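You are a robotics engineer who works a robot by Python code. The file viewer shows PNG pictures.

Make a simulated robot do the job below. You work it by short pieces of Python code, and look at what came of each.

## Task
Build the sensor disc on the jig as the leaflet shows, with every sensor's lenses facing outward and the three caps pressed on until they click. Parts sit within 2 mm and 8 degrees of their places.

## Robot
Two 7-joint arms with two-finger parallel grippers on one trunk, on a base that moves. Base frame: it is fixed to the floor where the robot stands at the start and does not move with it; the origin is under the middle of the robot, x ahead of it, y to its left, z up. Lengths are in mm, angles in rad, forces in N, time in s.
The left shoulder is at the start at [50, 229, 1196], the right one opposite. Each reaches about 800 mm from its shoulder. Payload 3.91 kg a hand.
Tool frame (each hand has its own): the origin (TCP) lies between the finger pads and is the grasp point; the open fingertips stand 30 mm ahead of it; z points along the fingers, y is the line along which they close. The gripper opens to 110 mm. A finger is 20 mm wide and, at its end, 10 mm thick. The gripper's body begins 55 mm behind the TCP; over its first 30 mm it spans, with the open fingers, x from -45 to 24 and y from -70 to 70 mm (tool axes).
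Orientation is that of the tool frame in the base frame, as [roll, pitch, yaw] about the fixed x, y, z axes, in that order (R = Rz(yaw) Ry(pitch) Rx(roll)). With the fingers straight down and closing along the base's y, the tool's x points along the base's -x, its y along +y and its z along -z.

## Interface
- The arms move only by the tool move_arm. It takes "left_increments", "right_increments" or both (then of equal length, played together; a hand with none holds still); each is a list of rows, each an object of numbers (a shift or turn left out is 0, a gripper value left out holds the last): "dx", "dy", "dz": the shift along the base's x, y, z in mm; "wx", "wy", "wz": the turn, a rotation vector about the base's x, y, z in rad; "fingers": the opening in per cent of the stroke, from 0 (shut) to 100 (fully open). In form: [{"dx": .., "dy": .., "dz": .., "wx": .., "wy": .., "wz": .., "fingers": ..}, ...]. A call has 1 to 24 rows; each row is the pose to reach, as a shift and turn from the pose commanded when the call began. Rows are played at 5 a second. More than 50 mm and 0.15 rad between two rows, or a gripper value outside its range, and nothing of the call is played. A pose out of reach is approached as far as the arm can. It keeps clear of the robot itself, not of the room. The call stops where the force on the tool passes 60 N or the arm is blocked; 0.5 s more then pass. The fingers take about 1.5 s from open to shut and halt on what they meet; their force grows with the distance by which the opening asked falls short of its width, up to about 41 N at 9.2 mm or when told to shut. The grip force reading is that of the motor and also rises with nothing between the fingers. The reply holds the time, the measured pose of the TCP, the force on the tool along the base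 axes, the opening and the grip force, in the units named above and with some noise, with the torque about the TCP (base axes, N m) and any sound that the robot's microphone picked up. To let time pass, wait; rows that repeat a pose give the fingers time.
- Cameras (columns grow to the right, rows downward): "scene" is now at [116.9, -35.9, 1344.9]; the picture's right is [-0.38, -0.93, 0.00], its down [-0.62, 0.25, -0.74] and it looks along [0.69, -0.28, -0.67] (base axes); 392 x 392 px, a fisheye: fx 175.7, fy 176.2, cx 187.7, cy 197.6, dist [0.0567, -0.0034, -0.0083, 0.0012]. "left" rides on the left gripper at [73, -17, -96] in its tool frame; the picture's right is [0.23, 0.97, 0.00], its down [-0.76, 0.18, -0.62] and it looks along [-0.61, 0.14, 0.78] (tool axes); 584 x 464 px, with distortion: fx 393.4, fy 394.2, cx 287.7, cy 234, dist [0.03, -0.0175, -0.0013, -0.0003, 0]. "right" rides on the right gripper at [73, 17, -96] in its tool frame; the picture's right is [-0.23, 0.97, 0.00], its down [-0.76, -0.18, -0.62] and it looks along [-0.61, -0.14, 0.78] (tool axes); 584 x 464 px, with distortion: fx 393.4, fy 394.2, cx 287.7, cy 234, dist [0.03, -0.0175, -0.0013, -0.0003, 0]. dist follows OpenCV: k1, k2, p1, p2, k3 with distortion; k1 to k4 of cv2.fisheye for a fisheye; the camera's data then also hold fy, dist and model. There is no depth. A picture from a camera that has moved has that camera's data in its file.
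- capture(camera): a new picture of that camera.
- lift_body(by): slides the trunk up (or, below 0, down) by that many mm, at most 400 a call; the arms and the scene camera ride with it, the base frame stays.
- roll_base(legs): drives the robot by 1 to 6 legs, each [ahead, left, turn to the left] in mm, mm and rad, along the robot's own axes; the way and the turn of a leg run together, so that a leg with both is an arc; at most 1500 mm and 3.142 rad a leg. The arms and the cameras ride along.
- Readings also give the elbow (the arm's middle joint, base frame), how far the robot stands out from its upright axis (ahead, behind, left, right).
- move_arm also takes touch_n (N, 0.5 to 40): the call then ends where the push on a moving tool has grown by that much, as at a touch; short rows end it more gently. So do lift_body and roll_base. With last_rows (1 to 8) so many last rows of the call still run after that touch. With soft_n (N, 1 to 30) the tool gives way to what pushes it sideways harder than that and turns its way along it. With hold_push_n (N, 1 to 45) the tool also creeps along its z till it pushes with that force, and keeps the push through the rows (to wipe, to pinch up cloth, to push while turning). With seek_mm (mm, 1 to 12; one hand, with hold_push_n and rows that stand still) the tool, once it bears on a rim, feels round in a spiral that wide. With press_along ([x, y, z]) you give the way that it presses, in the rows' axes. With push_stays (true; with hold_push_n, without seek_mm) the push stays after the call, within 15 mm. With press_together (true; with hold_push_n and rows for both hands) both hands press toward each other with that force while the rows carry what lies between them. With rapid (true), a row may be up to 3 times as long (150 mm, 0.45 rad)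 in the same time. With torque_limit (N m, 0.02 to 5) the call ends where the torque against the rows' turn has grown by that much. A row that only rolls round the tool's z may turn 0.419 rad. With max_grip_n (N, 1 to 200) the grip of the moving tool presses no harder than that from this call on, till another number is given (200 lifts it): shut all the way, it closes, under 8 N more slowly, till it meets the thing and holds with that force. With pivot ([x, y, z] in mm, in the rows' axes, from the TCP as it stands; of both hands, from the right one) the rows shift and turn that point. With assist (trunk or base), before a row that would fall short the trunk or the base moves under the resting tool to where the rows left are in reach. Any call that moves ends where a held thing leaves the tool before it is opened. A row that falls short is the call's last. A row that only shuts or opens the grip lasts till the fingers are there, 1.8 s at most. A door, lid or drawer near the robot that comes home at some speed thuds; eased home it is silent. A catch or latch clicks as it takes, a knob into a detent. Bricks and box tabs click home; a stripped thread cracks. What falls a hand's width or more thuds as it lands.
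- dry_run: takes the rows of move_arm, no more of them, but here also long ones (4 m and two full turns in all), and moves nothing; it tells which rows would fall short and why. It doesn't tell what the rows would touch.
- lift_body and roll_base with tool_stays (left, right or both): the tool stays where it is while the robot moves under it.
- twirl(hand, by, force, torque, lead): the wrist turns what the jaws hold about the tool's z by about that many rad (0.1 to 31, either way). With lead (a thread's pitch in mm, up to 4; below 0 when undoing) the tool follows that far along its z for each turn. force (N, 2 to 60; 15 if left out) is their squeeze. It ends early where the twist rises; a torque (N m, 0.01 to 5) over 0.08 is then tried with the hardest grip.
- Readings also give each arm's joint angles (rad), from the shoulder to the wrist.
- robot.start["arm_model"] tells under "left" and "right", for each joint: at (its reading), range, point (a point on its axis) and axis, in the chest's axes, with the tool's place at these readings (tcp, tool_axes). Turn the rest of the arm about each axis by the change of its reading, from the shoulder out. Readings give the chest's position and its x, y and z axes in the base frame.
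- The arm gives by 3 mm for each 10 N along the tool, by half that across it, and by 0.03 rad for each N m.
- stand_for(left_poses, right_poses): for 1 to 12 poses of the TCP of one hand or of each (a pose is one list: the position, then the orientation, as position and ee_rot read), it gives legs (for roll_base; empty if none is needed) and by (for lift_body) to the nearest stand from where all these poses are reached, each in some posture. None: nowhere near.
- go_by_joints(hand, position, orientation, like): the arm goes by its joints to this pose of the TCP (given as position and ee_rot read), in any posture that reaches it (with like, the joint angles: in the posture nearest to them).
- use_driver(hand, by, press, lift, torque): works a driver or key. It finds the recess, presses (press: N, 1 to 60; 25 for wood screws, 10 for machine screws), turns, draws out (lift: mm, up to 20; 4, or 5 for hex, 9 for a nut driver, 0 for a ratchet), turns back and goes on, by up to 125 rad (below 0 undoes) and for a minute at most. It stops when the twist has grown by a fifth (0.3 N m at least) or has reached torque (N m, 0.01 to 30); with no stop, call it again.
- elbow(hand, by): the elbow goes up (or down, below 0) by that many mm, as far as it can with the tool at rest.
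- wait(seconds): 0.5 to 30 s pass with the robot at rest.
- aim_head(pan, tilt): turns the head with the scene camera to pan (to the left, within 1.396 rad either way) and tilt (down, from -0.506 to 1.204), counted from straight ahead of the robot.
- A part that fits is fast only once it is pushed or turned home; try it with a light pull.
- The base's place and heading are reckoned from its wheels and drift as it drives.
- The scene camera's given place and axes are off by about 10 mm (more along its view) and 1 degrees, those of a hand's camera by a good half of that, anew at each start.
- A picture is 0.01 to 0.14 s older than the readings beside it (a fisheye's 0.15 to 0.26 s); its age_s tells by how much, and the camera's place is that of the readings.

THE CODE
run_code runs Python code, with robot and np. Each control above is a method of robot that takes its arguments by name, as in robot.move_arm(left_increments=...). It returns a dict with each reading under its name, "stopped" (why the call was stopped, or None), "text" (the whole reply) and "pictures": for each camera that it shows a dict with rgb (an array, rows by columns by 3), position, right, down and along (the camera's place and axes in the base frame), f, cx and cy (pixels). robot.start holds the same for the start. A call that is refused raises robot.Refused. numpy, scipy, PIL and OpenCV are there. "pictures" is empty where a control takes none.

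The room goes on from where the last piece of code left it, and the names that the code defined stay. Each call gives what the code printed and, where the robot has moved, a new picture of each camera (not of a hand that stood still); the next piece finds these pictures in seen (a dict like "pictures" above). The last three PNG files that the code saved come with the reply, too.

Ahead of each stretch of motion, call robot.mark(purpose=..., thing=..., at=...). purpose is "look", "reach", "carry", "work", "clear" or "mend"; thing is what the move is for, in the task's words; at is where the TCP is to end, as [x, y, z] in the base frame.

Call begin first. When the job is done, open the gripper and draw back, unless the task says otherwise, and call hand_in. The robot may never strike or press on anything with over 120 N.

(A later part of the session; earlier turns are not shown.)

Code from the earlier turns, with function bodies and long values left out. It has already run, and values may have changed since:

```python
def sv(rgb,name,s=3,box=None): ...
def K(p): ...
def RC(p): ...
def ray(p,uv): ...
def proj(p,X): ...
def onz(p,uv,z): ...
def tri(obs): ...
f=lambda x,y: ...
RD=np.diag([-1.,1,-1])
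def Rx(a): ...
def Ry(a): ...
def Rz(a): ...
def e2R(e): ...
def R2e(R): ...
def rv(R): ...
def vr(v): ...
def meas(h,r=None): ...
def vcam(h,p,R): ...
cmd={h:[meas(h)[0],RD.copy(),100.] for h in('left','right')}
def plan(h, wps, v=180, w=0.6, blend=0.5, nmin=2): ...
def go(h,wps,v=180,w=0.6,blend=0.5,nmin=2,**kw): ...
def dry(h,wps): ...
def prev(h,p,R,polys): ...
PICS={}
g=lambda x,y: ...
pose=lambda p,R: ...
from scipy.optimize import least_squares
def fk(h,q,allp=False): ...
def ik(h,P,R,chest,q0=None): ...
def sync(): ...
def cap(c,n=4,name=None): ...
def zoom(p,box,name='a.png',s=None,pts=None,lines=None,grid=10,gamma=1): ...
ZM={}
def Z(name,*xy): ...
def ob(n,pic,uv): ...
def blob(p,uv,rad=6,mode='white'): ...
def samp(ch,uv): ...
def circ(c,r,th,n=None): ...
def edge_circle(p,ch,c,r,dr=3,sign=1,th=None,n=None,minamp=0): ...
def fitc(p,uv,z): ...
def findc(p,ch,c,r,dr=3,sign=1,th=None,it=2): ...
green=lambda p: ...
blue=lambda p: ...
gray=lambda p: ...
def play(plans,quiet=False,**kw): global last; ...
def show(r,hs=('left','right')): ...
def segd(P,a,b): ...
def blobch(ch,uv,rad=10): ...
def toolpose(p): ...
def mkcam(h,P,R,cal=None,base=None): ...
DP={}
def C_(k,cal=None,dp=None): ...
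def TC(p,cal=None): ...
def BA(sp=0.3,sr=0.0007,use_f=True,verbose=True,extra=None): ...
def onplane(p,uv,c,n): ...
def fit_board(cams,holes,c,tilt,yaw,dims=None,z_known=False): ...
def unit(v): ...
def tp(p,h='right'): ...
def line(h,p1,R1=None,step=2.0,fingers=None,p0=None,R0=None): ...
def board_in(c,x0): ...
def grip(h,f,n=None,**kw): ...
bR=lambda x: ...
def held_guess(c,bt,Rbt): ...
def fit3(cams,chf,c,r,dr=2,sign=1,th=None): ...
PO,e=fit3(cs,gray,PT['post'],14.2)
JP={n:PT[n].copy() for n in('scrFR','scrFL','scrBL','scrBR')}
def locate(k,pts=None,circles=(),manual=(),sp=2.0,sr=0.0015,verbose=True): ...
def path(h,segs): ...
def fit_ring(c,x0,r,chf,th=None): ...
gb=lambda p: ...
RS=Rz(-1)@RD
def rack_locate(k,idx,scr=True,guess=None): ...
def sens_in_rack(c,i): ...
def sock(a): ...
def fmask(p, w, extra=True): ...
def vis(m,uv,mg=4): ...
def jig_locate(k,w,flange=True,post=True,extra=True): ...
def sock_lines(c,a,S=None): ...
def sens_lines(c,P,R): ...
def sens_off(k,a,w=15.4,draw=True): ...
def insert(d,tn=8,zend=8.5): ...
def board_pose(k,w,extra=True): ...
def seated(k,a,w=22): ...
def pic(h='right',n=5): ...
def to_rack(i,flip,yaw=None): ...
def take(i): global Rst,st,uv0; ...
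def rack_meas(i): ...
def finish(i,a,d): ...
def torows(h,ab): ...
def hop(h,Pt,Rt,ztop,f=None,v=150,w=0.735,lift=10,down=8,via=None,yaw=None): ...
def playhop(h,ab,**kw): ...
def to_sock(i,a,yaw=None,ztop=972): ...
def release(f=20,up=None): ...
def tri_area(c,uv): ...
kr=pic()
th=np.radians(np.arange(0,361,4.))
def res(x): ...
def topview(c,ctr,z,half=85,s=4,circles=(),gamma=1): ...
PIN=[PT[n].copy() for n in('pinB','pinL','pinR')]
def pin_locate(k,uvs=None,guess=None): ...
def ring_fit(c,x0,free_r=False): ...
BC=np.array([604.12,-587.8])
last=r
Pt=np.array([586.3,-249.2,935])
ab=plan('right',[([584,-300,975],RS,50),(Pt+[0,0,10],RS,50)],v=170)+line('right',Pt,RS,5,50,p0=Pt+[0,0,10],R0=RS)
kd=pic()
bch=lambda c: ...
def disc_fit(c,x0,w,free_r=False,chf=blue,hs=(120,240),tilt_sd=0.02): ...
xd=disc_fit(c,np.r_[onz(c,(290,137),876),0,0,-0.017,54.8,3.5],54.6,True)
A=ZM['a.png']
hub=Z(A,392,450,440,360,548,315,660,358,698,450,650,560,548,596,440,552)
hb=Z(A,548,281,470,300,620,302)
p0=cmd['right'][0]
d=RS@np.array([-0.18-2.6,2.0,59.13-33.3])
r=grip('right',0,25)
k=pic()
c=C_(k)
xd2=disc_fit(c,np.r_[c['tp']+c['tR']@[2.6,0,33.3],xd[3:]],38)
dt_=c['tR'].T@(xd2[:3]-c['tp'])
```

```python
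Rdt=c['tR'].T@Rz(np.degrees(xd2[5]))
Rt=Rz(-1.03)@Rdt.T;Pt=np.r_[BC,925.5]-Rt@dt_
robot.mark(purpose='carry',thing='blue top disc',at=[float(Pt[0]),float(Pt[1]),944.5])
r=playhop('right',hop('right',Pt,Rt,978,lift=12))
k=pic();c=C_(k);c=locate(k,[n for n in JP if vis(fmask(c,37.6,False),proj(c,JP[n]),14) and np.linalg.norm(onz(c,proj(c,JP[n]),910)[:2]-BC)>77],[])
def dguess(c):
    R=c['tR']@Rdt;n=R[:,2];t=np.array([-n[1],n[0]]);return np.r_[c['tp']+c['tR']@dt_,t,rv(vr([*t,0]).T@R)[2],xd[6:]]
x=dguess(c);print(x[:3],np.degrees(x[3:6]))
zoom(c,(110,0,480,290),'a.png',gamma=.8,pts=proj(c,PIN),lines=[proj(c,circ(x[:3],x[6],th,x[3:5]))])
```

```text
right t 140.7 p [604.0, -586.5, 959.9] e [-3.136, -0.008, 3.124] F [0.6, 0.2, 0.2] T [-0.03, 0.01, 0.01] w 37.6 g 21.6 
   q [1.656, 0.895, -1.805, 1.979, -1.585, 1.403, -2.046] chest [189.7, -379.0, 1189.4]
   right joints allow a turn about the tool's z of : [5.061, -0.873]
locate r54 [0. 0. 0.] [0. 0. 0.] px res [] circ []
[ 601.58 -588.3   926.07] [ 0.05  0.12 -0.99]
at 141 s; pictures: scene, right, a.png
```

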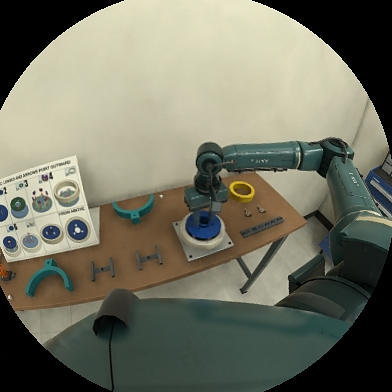

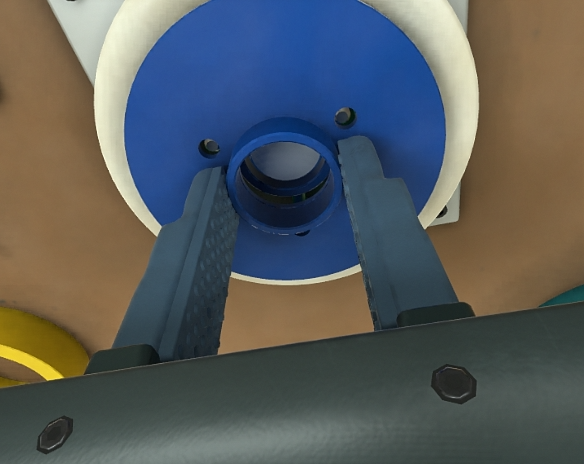

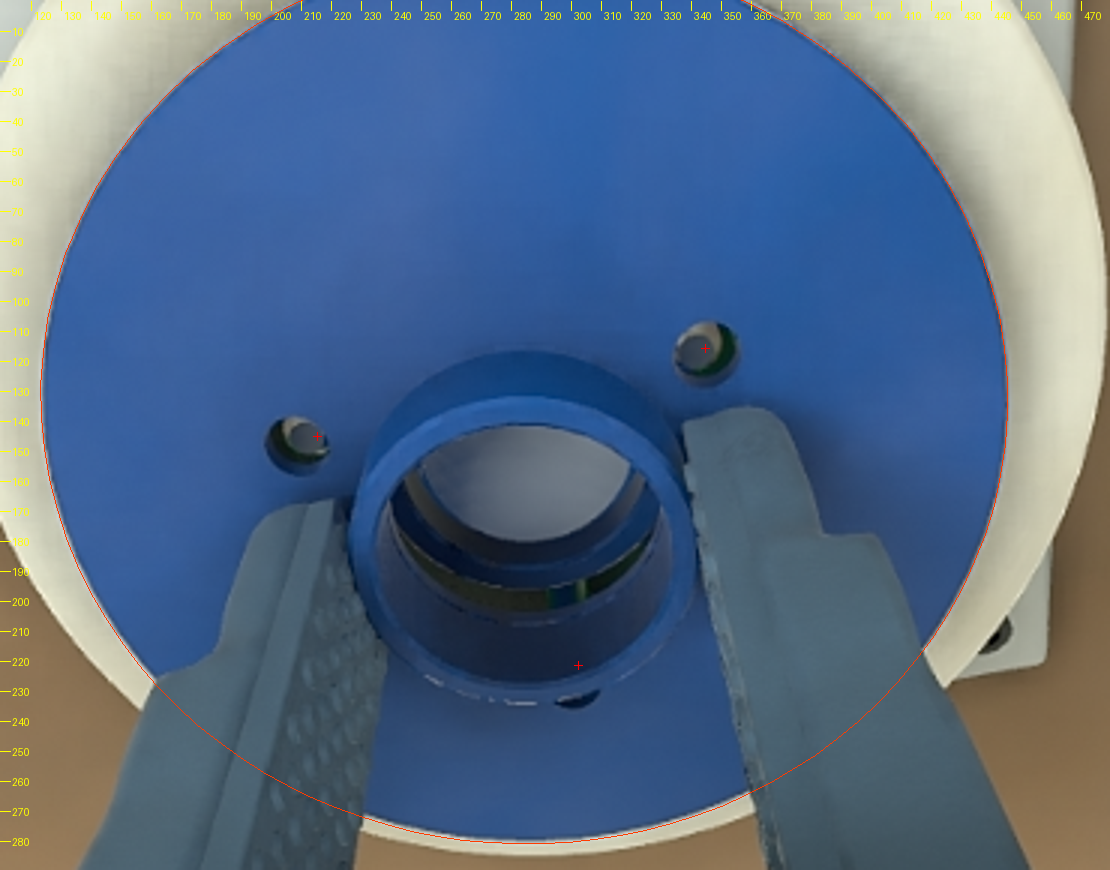

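```python
zoom(c,(185,95,370,200),'a.png',gamma=.6,s=7);A=(110,0,3)
def disc_locate(k,uvs):
    c=C_(k);man=list(zip(PIN[1:],uvs))
    c=locate(k,[],[(PO,gray,1,np.r_[-60:61:8])],manual=man,sp=1.2)
    x=dguess(c);print('disc',x[:3],'off',x[:2]-BC,np.degrees(x[3:6]));return c,x
c,x=disc_locate(k,Z(A,696,351,304,438))
x_=disc_fit(c,x,37.6,hs=(),tilt_sd=0.05)
zoom(c,(185,95,370,200),'a.png',gamma=.6,s=7,lines=[proj(c,circ(X,2.05,th)) for X in PIN[1:]]+[proj(c,circ(PO[:3],PO[3],th))])
```

```text
locate r54 [ 0.37  1.11 -0.66] [-0.08 -0.31  0.16] px res [[-0.2, -0.3], [1.1, -0.1]] circ [(16, 0.05)]
disc [ 601.97 -587.19  925.41] off [-2.15  0.61] [ 0.04  0.11 -0.98]
disc [ 602.   -587.18  925.22] [ 0.24  0.26 -0.98] [54.7   3.66] 51 [] 0.024 tool [ 1.57  0.08 34.1 ]
at 141 s; pictures: a.png
```

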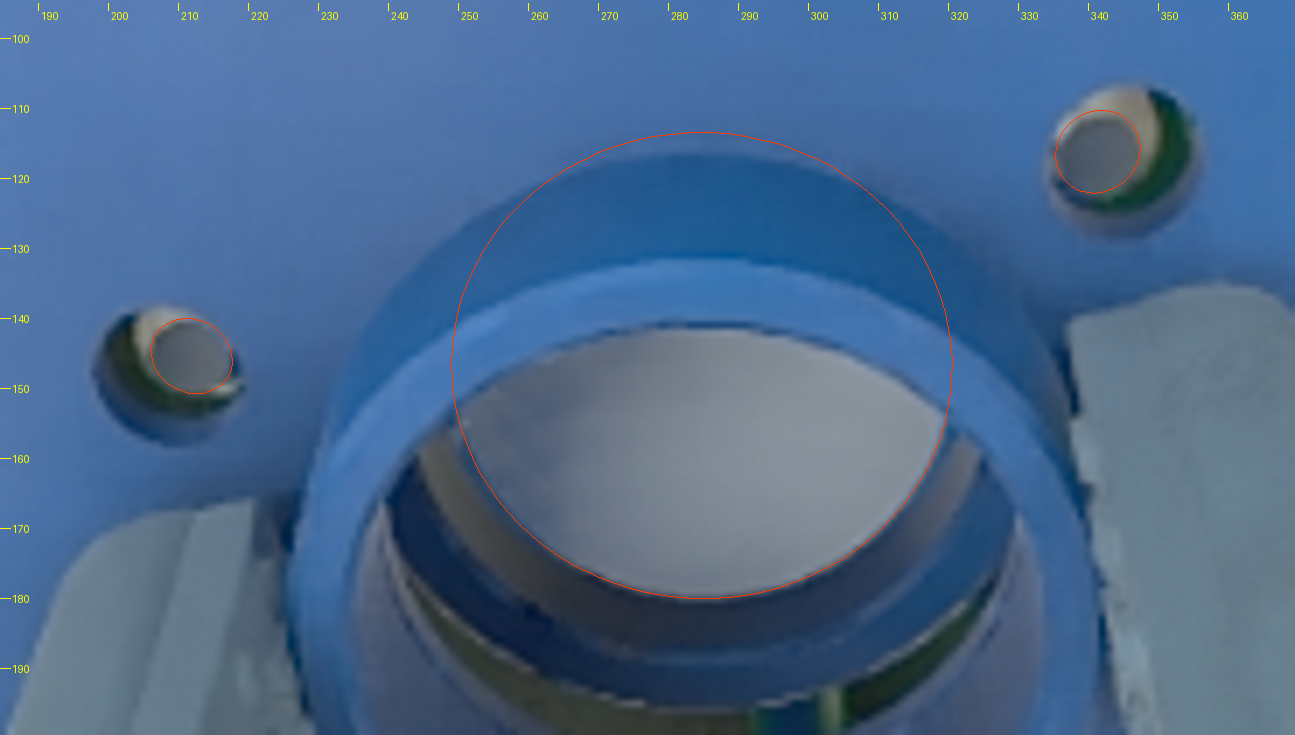

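```python
p0=cmd['right'][0]
r=play({'right':path('right',[(p0+[1.9,-0.5,-3.2],1.5)])},touch_n=4)
k0=k;k=pic();c=C_(k,None,DP[k0])
c=locate(k,[],[(PO,gray,1,np.r_[-60:61:8])],sp=1.2);x=dguess(c);print(x[:3],x[:2]-BC)
zoom(c,(185,95,370,200),'a.png',gamma=.6,s=7,lines=[proj(c,circ(X,2.05,th)) for X in PIN[1:]]+[proj(c,circ(PO[:3],PO[3],th))])
```

```text
right t 141.6 p [607.0, -588.7, 956.3] e [-3.136, -0.008, 3.125] F [-0.9, -0.5, -0.9] T [-0.01, 0.04, -0.01] w 37.6 g 21.7 
   q [1.649, 0.894, -1.806, 1.97, -1.59, 1.398, -2.053] chest [189.7, -379.0, 1189.4]
   right joints allow a turn about the tool's z of : [5.061, -0.873]
locate r55 [-1.44  1.51 -0.66] [ 0.08  0.08 -0.  ] px res [] circ [(16, 0.03)]
[ 604.28 -587.94  921.5 ] [ 0.16 -0.14]
at 142 s; pictures: scene, right, a.png
```

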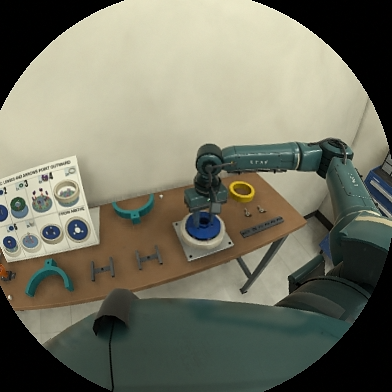

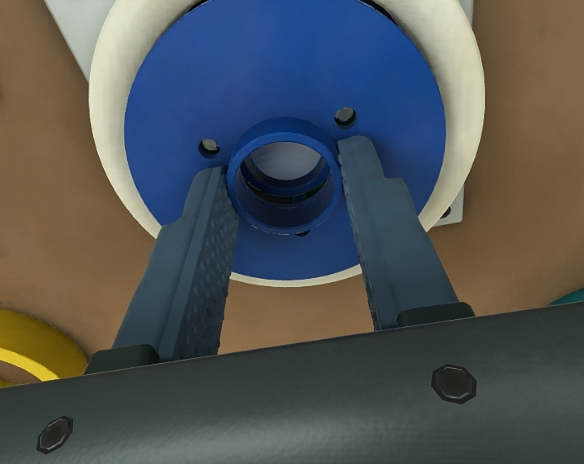

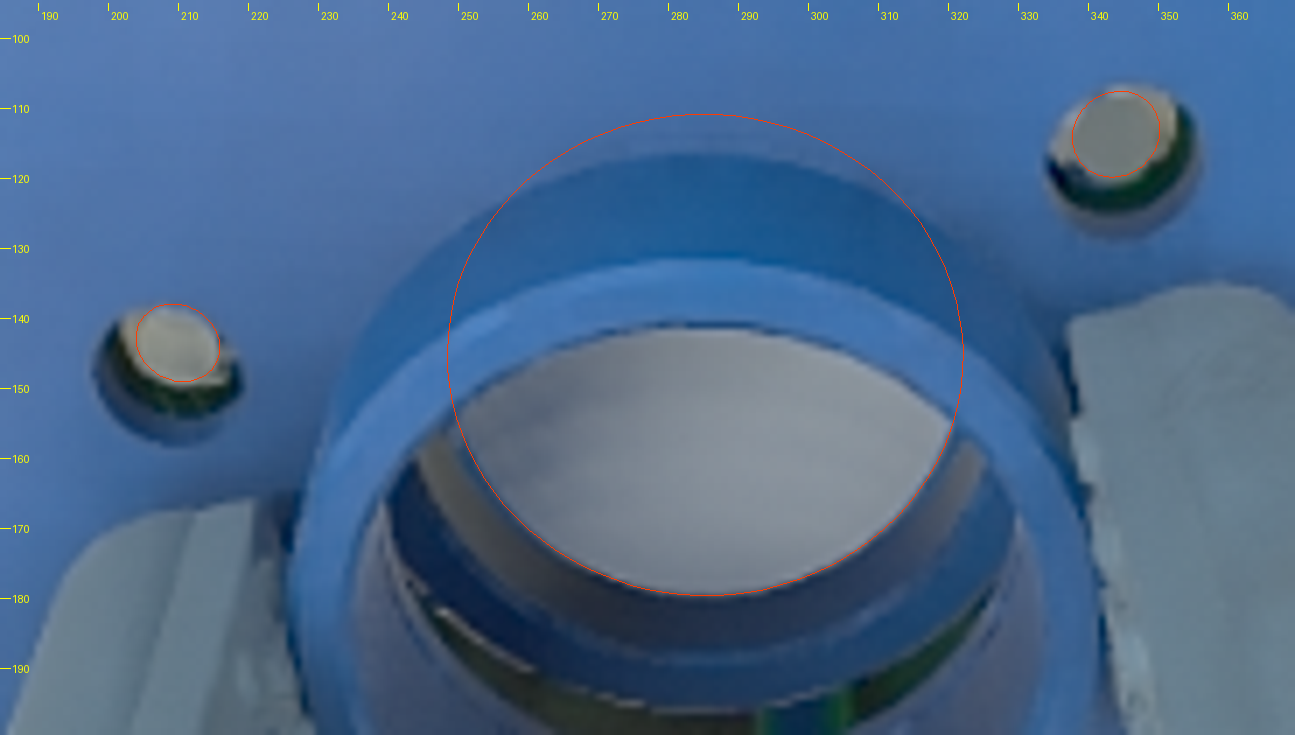

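```python
p0=cmd['right'][0]
r=play({'right':path('right',[(p0+[0,0,-14],1.5)])},touch_n=6)
k0=k;k=pic();c=C_(k,None,DP[k0])
c=locate(k,[],[(PO,gray,1,np.r_[-70:71:8])],sp=1.2);x=dguess(c);print(x[:3],x[:2]-BC)
zoom(c,(110,0,480,310),'a.png',gamma=.7,lines=[proj(c,circ(X,2.05,th)) for X in PIN])
```

```text
right t 143.8 p [606.9, -588.0, 945.9] e [-3.139, -0.005, 3.126] F [-0.7, -0.6, 5.2] T [0.01, 0.05, 0.05] w 37.6 g 21.6 
   q [1.644, 0.887, -1.838, 1.965, -1.606, 1.365, -2.051] chest [189.3, -378.8, 1189.4]
   right joints allow a turn about the tool's z of : [5.061, -0.873]
locate r56 [-0.65  1.58 -0.64] [ 0.06  0.04 -0.  ] px res [] circ [(18, 0.04)]
[ 603.67 -587.66  911.56] [-0.45  0.14]
at 144 s; pictures: scene, right, a.png
```

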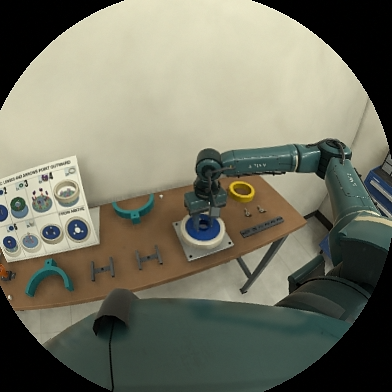

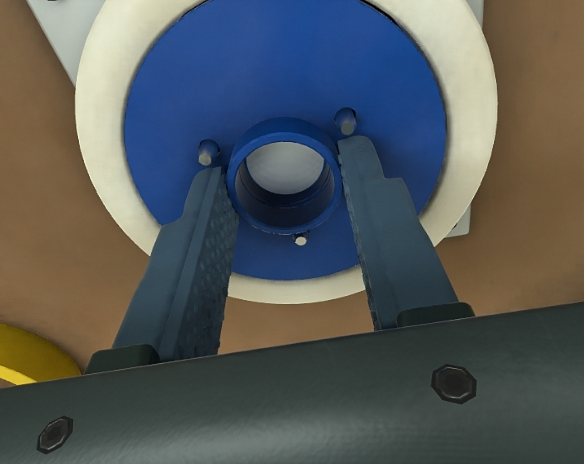

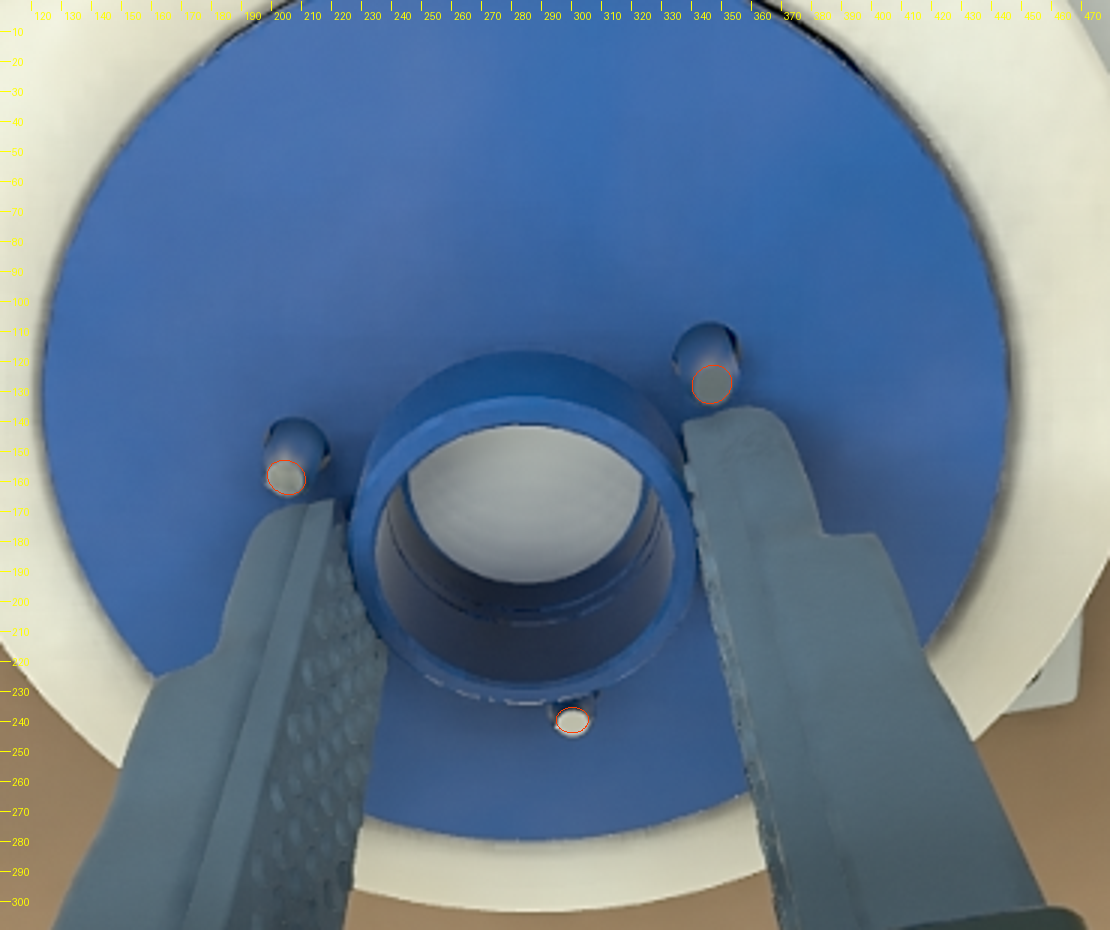

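```python
c4=C_('r4')
zoom(c4,(320,255,420,340),'a.png',gamma=.8);print(ZM['a.png'])
print('wall',onz(c4,Z((135,220,6),1300,632,800,703,200,792),861.3),onz(C_(kr),Z((0,0,3),1480,938,1745,660),861.3))
print('mould edge',onz(c4,[(366,321),(380,320),(363,300),(366,280),(380,260)],893))
l1=dict(PICS['l1']);zoom(l1,(90,95,190,195),'b.png',gamma=.7);zoom(l1,(410,165,510,265),'c.png',gamma=.7);print(ZM)
```

```text
(320, 255, 12)
wall [[ 879.32 -496.61  861.3 ]
 [ 877.5  -598.68  861.3 ]
 [ 875.94 -728.58  861.3 ]] [[ 875.76 -734.76  861.3 ]
 [ 877.26 -661.66  861.3 ]]
mould edge [[ 836.73 -479.54  893.  ]
 [ 838.56 -465.04  893.  ]
 [ 803.67 -478.93  893.  ]
 [ 776.29 -472.93  893.  ]
 [ 753.56 -457.58  893.  ]]
{'a.png': (320, 255, 12), 'b.png': (90, 95, 11), 'c.png': (410, 165, 11)}
at 144 s; pictures: a.png, b.png, c.png
```

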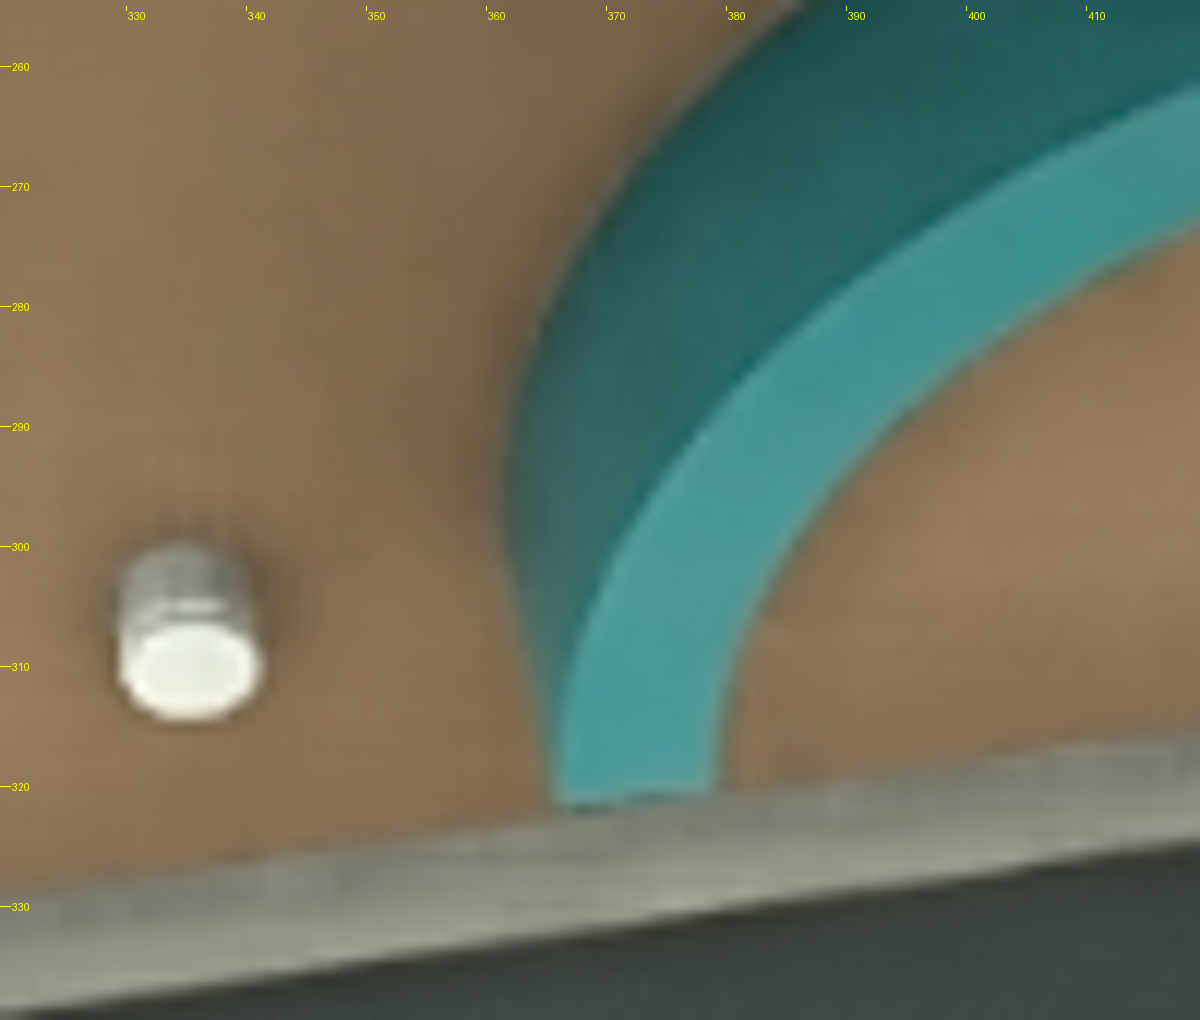

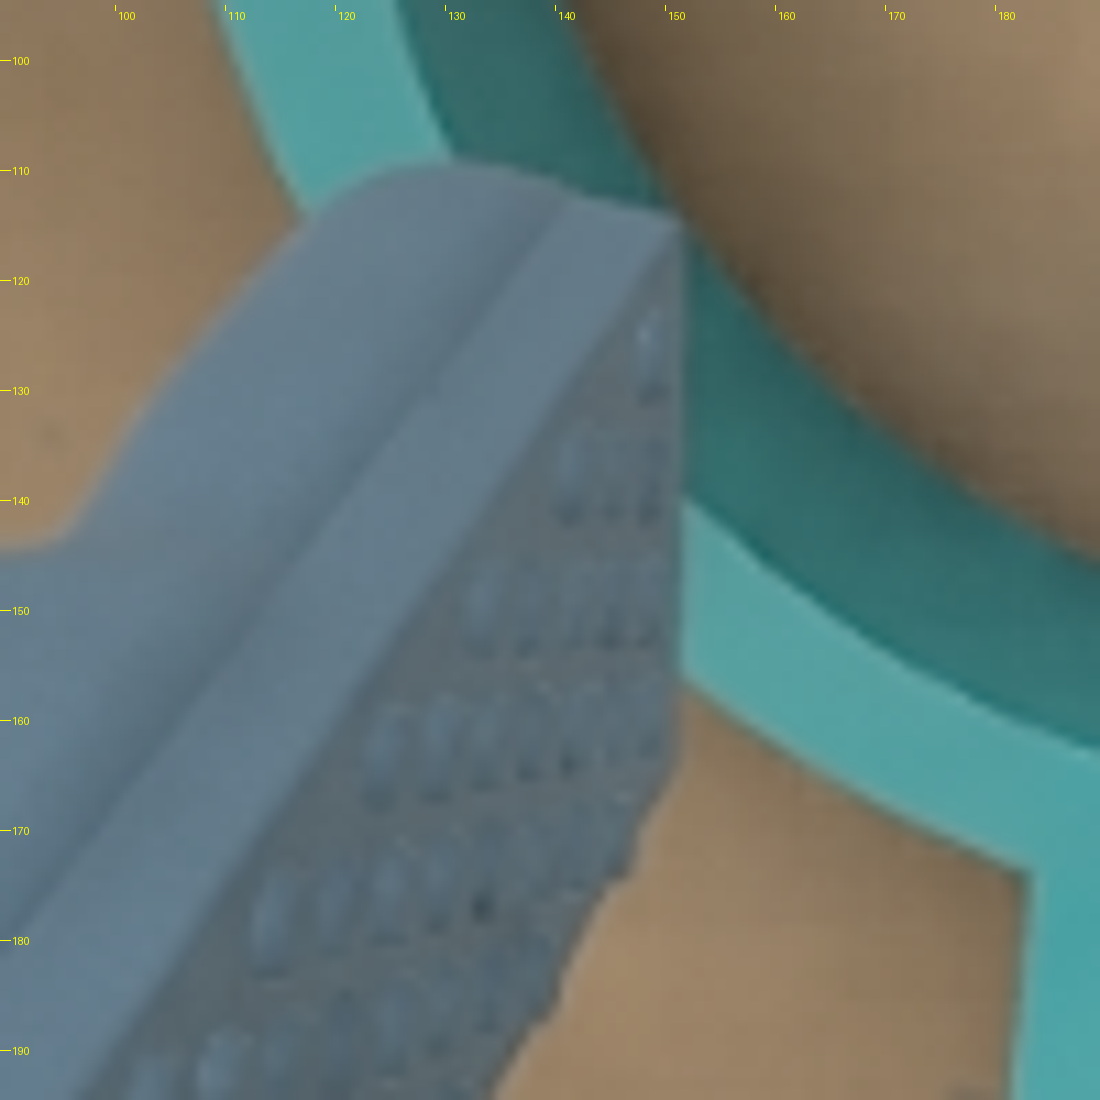

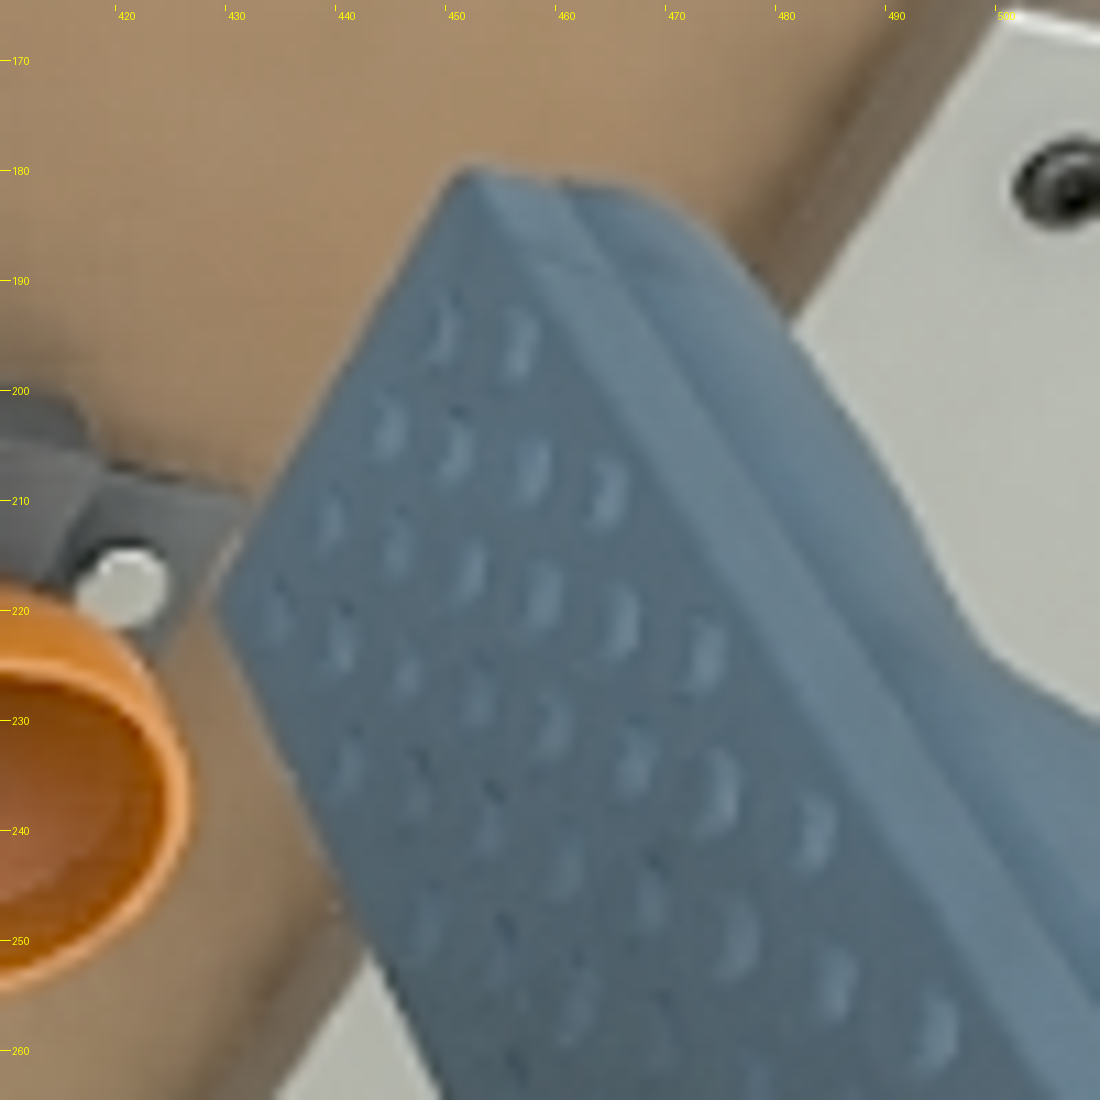

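```python
t13=TC(PICS['r13']);print('finger profile',onplane(t13,[(353,184),(371,185),(410,309),(346,150)],np.array([9.,0,0]),np.array([1.,0,0])))
TZ=861.3
robot.mark(purpose='clear',thing='blue top disc',at=[606,-588,975])
r=release(41)
Rc=Ry(-13)@RD;cap3=np.array([838.,-510,TZ])
def cap_tcp(base,R,tx=-3.5,hh=4.9): return np.array(base)+[0,0,hh]-R@[tx,0,30]
Pg=cap_tcp(cap3,Rc);print(Pg)
robot.mark(purpose='reach',thing='cap 1',at=[float(v) for v in Pg])
ab=hop('right',Pg+[0,-1,24],Rc,985,19,lift=18,down=14)
r=playhop('right',ab)
kc=pic();c=C_(kc);zoom(c,(220,90,420,240),'a.png',gamma=1.1,pts=proj(c,[cap3,cap3+[0,0,11]]));print(ZM['a.png'])
```

```text
finger profile [[  9.    20.98   3.44]
 [  9.    25.47   1.17]
 [  9.    25.09 -41.76]
 [  9.    21.55  23.75]]
right t 144.5 p [606.5, -587.3, 944.1] e [-3.139, -0.005, 3.124] F [-0.1, 0.2, 0.2] T [0.0, 0.0, -0.02] w 44.7 g 0.0 
   q [1.642, 0.887, -1.838, 1.965, -1.607, 1.365, -2.049] chest [189.6, -378.9, 1189.3]
   right joints allow a turn about the tool's z of : [5.061, -0.873]
[ 827.84 -510.    894.64]
right t 147.8 p [826.5, -510.3, 918.9] e [3.14, 0.225, 3.138] F [0.0, 0.4, 0.7] T [0.01, 0.01, 0.01] w 22.2 g 0.0 
   q [1.51, 0.288, -1.775, 0.963, -1.642, 1.182, -2.423] chest [189.7, -378.9, 1189.9]
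   right joints allow a turn about the tool's z of : [5.411, -0.524]
(220, 90, 7)
at 148 s; pictures: scene, right, a.png
```

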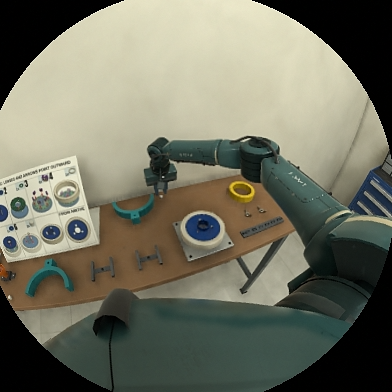

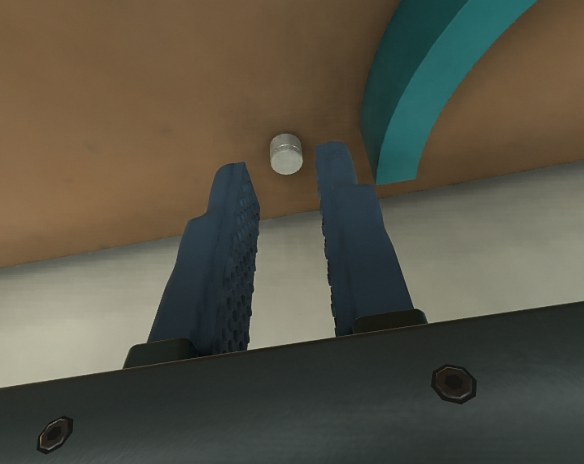

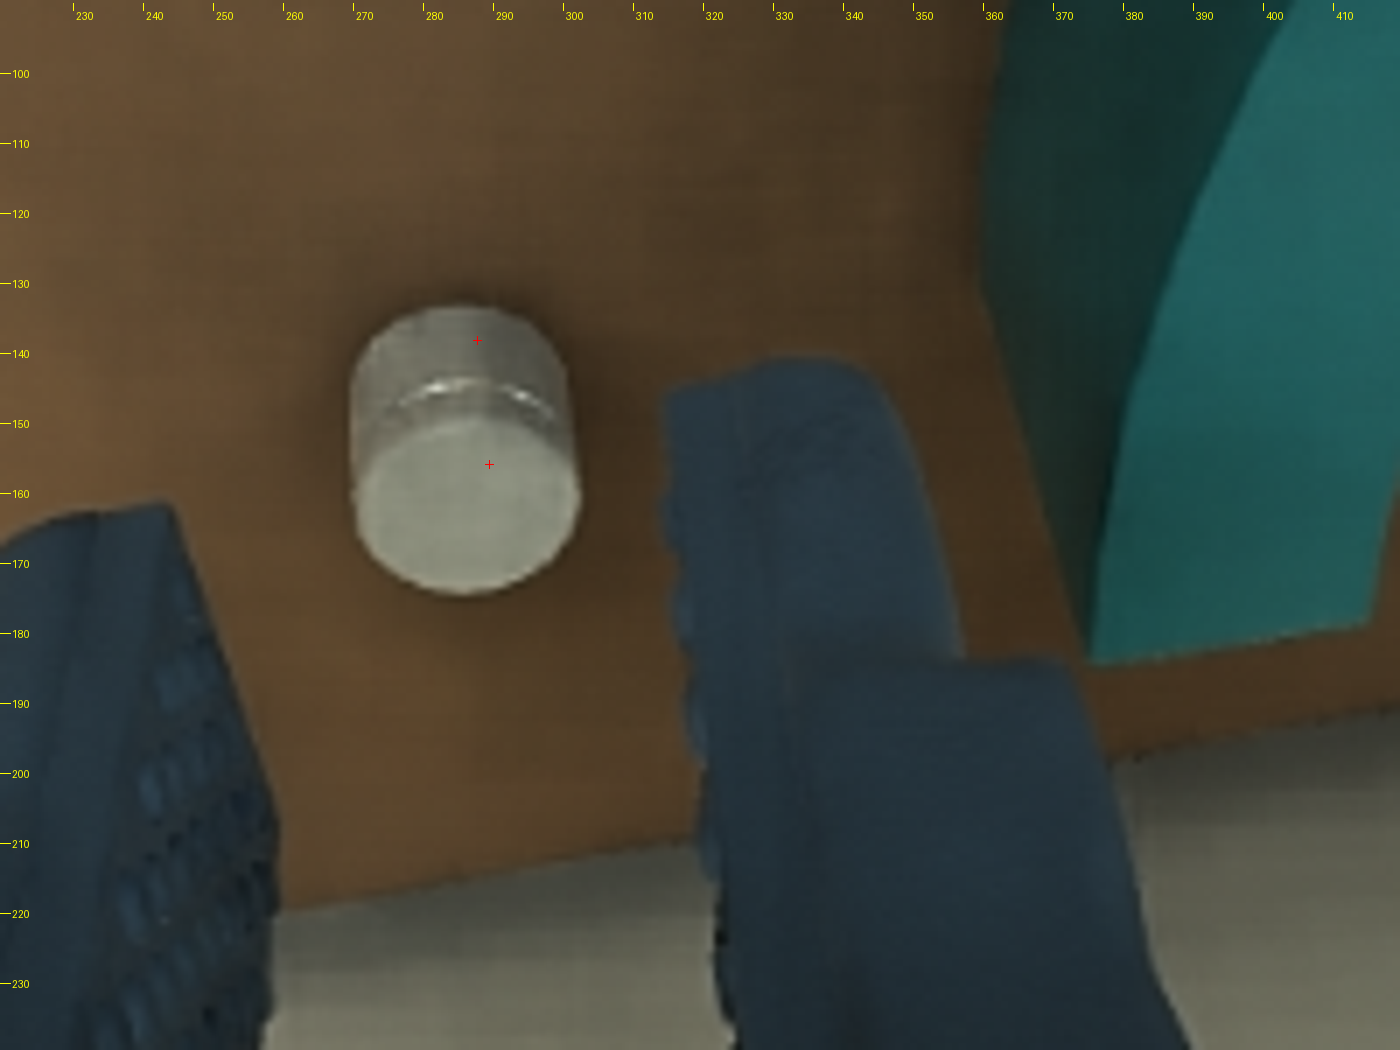

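```python
def zfix(k,h='right'):
    DP.pop(k,None);c=C_(k);z=0.7*(last[h+'_position'][2]-0.3)+0.3*(c['tp'][2]-0.4);DP[k]=np.array([0,0,z-c['tp'][2],0,0,0]);return C_(k)
def cap_edges(c,x,n=(0,0),span=80,dr=1.5,chf=None):
    ch=(chf or bch)(c);az=np.degrees(np.arctan2(*(c['position']-x[:3])[1::-1]));ax=vr([n[0],n[1],0])[:,2]
    return (edge_circle(c,ch,x[:3],x[3],dr,0,az+np.arange(-span,span+1,8.),n=n,minamp=.2),edge_circle(c,ch,x[:3]+ax*x[4],x[3],dr,0,az+180+np.arange(-span-10,span+11,8.),n=n,minamp=.2))
def cap_fit(c,x0,free=(0,1,3,4),span=80,n=(0,0),dr=2.0):
    x=np.array(x0,float);free=list(free);ax=vr([n[0],n[1],0])[:,2]
    for it in range(3):
        eb,et=cap_edges(c,x,n,span,dr if it==0 else 1.0)
        def res(v):
            y=x.copy();y[free]=v;return np.r_[np.linalg.norm(onplane(c,eb,y[:3],ax)-y[:3],axis=1)-y[3],np.linalg.norm(onplane(c,et,y[:3]+ax*y[4],ax)-y[:3]-ax*y[4],axis=1)-y[3]]
        s=least_squares(res,x[free],loss='cauchy',f_scale=0.15);x[free]=s.x
    print('cap',x,len(eb),len(et),round(np.median(np.abs(s.fun)),3),'tool',c['tR'].T@(x[:3]-c['tp']));return x
def cap_lines(c,x,n=(0,0)):
    ax=vr([n[0],n[1],0])[:,2];return [proj(c,circ(x[:3],x[3],th,n)),proj(c,circ(x[:3]+ax*x[4],x[3],th,n))]
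c=zfix(kc);print(DP[kc]);t0=onz(c,(286.3,161.5),TZ+11)
xc=cap_fit(c,[t0[0],t0[1],TZ,6.4,11])
print('mould',onz(c,[(375.5,184.3),(415,178.5)],893),onz(c,(360,128),TZ),tri([(c,(375.5,184.3)),(c4,(365.7,321.5))]),'wall',onz(c,[(260,219.6),(318,209.5)],TZ),'tcp',c['tp'])
zoom(c,(250,120,330,190),'a.png',lines=cap_lines(c,xc),s=9)
```

```text
[ 0.    0.   -0.34  0.    0.    0.  ]
Traceback (most recent call last):
  File "code81", line 13, in cap_fit
    s=least_squares(res,x[free],loss='cauchy',f_scale=0.15);x[free]=s.x
  File "code81", line 12, in res
    y=x.copy();y[free]=v;return np.r_[np.linalg.norm(onplane(c,eb,y[:3],ax)-y[:3],axis=1)-y[3],np.linalg.norm(onplane(c,et,y[:3]+ax*y[4],ax)-y[:3]-ax*y[4],axis=1)-y[3]]
                                                     ~~~~~~~^^^^^^^^^^^^^^^
  File "code23", line 10, in onplane
    d=np.atleast_2d(ray(p,uv));o=p['position'];return o+d*(((c-o)@n)/(d@n))[:,None]
                    ~~~^^^^^^
  File "code2", line 9, in ray
    else: n=cv2.undistortPoints(uv,K(p),np.array(p['dist'],float))
            ~~~~~~~~~~~~~~~~~~~^^^^^^^^^^^^^^^^^^^^^^^^^^^^^^^^^^^
cv2.error: OpenCV(4.12.0) /io/opencv/modules/calib3d/src/undistort.dispatch.cpp:347: error: (-215:Assertion failed) CV_IS_MAT(_src) && CV_IS_MAT(_dst) && (_src->rows == 1 || _src->cols == 1) && (_dst->rows == 1 || _dst->cols == 1) && _src->cols + _src->rows - 1 == _dst->rows + _dst->cols - 1 && (CV_MAT_TYPE(_src->type) == CV_32FC2 || CV_MAT_TYPE(_src->type) == CV_64FC2) && (CV_MAT_TYPE(_dst->type) == CV_32FC2 || CV_MAT_TYPE(_dst->type) == CV_64FC2) in function 'cvUndistortPointsInternal'
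at 148 s; pictures: none, as the robot has not moved
```

```python
def cap_edges(c,x,n=(0,0),span=80,dr=1.5,chf=None):
    ch=(chf or CAPCH)(c);az=np.degrees(np.arctan2(*(c['position']-x[:3])[1::-1]));ax=vr([n[0],n[1],0])[:,2]
    return (edge_circle(c,ch,x[:3],x[3],dr,1,az+np.arange(-span,span+1,8.),n=n,minamp=.02),edge_circle(c,ch,x[:3]+ax*x[4],x[3],dr,1,az+180+np.arange(-span-10,span+11,8.),n=n,minamp=.02))
CAPCH=bch
print(t0,c['position'])
xc=cap_fit(c,[t0[0],t0[1],TZ,6.4,11])
print('mould',onz(c,[(375.5,184.3),(415,178.5)],893),onz(c,(360,128),TZ),tri([(c,(375.5,184.3)),(c4,(365.7,321.5))]),'wall',onz(c,[(260,219.6),(318,209.5)],TZ),'tcp',c['tp'])
zoom(c,(250,120,330,190),'a.png',lines=cap_lines(c,xc),s=9)
```

```text
[ 840.05 -511.75  872.3 ] [ 741.23 -495.75  990.75]
cap [ 841.27 -511.95  861.3     6.28    9.77] 21 23 0.041 tool [-1.68 -0.6  59.14]
mould [[ 841.07 -481.55  893.  ]
 [ 842.2  -468.18  893.  ]] [ 840.76 -481.32  861.3 ] (array([ 855.96, -479.5 ,  878.35]), [0.09, 0.09]) wall [[ 881.41 -534.08  861.3 ]
 [ 882.48 -505.17  861.3 ]] tcp [ 826.42 -511.51  918.57]
at 148 s; pictures: a.png
```

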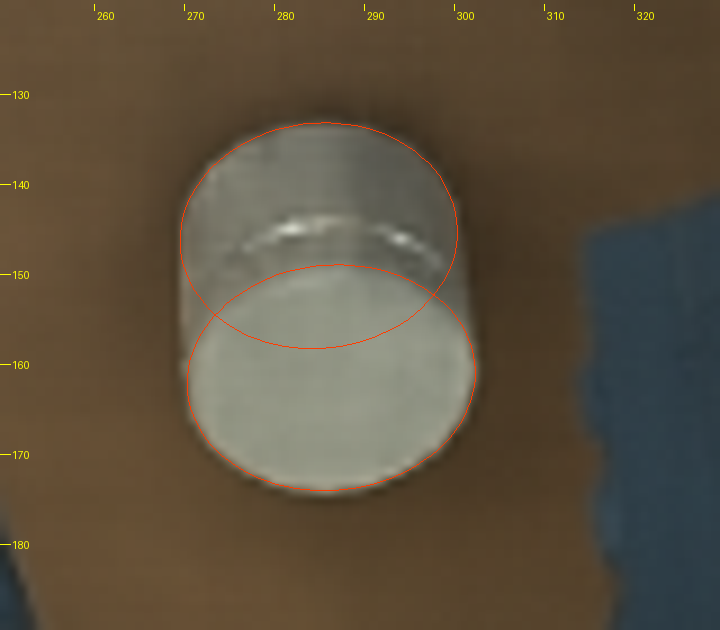

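```python
d=cap_tcp(xc[:3],c['tR'],hh=4.5)-c['tp'];print(d);p0=cmd['right'][0]
r=play({'right':path('right',[(p0+[d[0]*.85,d[1],-10],5),(p0+[d[0]*.85,d[1],d[2]+4],5),(p0+[d[0]*.85,d[1],d[2]],2)])},touch_n=3)
k=pic();c=zfix(k);xc2=cap_fit(c,xc,free=(0,1),dr=3)
def tipinfo(c,x):
    b=c['tR'].T@(x[:3]-c['tp']);u=c['tR'].T@[0,0,1.];s=(30-b[2])/u[2];print('axis meets tip edge at tool x,y',(b+s*u)[:2],'height',round(s,2));return b+s*u,s
tipinfo(c,xc2);cap_fit(c,xc2)
zoom(c,(240,130,340,220),'a.png',lines=cap_lines(c,xc2),s=8)
```

```text
[  4.74  -0.51 -24.31]
right t 149.8 p [831.6, -511.8, 894.2] e [3.14, 0.225, 3.138] F [0.1, -0.3, 0.7] T [0.0, 0.0, 0.02] w 22.2 g 0.0 
   q [1.463, 0.26, -1.78, 0.895, -1.649, 1.141, -2.452] chest [189.7, -378.9, 1189.9]
   right joints allow a turn about the tool's z of : [5.411, -0.524]
cap [ 841.23 -512.5   861.3     6.28    9.77] 21 23 0.042 tool [-3.22  0.9  33.9 ]
axis meets tip edge at tool x,y [-4.11  0.9 ] height 4.0
cap [ 841.11 -512.48  861.3     6.22    9.99] 21 23 0.038 tool [-3.1   0.91 33.87]
at 150 s; pictures: scene, right, a.png
```

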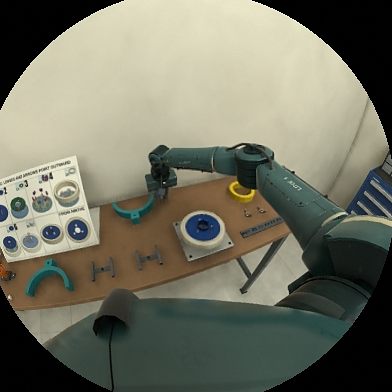

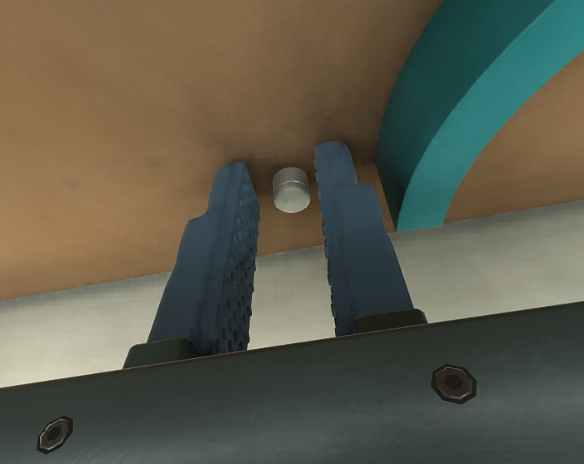

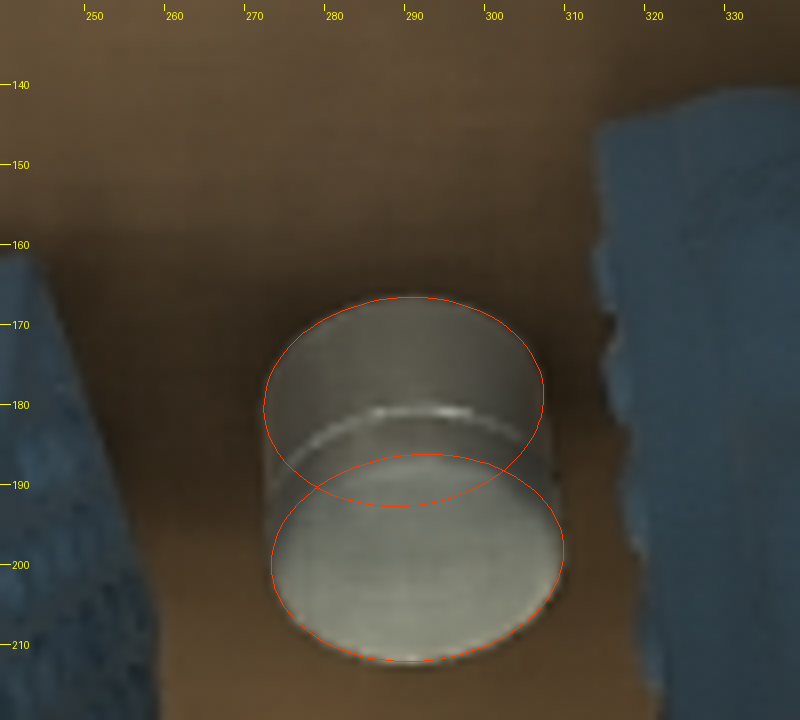

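```python
r=grip('right',0,40)
kg=pic();c=zfix(kg);x0=xc2.copy();x0[1]-=0.9;x0[3:]=6.25,9.9
xg=cap_fit(c,x0,free=(0,1),span=45);tipinfo(c,xg);cap_fit(c,xg,free=(0,1,4),span=45)
ct_=c['tR'].T@(xg[:3]-c['tp']);cu_=c['tR'].T@[0,0,1.]
zoom(c,(240,130,340,220),'a.png',lines=cap_lines(c,xg),s=8)
```

```text
right t 150.6 p [831.6, -511.7, 894.2] e [3.14, 0.225, 3.138] F [-0.6, -0.1, -0.4] T [-0.01, -0.02, -0.01] w 11.8 g 40.7 
   q [1.463, 0.26, -1.78, 0.895, -1.649, 1.141, -2.452] chest [189.6, -378.9, 1189.9]
   left_mean force : [-0.02, -0.12, -0.1]
   right_mean force : [0.04, -0.25, -0.27]
   right joints allow a turn about the tool's z of : [5.411, -0.524]
cap [ 841.13 -513.3   861.3     6.25    9.9 ] 10 14 0.052 tool [-3.22  0.09 33.9 ]
axis meets tip edge at tool x,y [-4.11  0.09] height 4.0
cap [ 841.16 -513.32  861.3     6.25    9.83] 10 14 0.05 tool [-3.25  0.06 33.91]
at 151 s; pictures: scene, right, a.png
```

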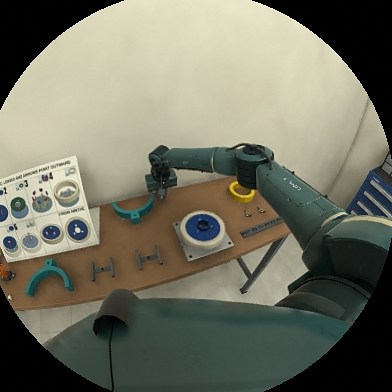

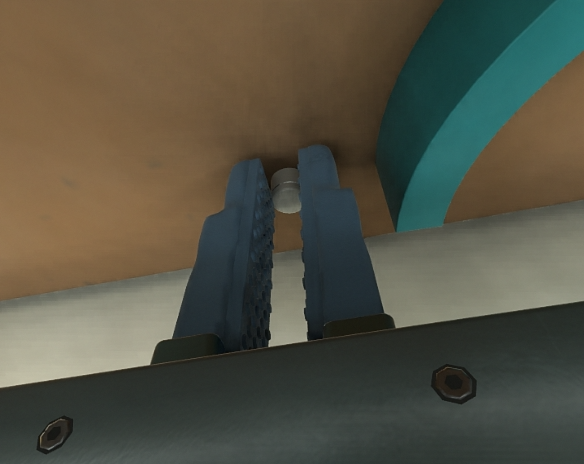

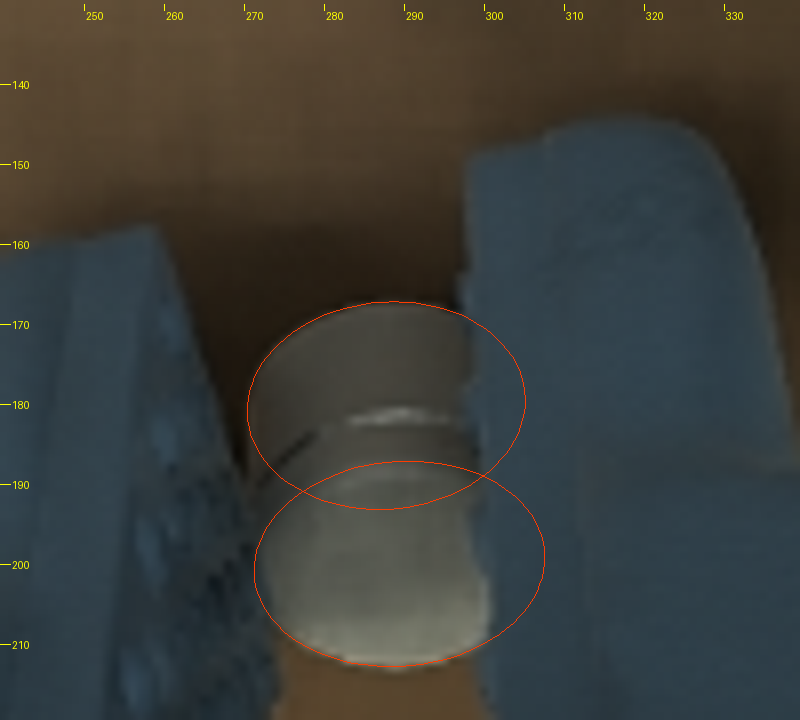

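```python
Rg_=c['tR'];Rt=Rz(-61)@Rg_;Pt=PIN[1]+[0,0,8]-Rt@ct_
robot.mark(purpose='carry',thing='cap 1',at=[float(Pt[0]),float(Pt[1]),float(Pt[2]-14)])
r=playhop('right',hop('right',Pt,Rt,982,lift=30))
k=pic();c=C_(k)
zoom(c,(160,100,440,320),'a.png',gamma=.7,pts=proj(c,PIN),lines=cap_lines(c,np.r_[c['tp']+c['tR']@ct_,6.25,9.9]));print(ZM['a.png'])
```

```text
right t 154.1 p [584.6, -555.8, 957.0] e [-3.137, 0.223, 2.068] F [1.2, 0.5, -0.1] T [0.06, -0.05, -0.02] w 11.8 g 40.8 
   q [1.693, 0.726, -1.866, 2.089, -1.74, 1.513, -0.696] chest [189.6, -379.0, 1189.1]
   right joints allow a turn about the tool's z of : [3.665, -2.269]
(160, 100, 5)
at 154 s; pictures: scene, right, a.png
```

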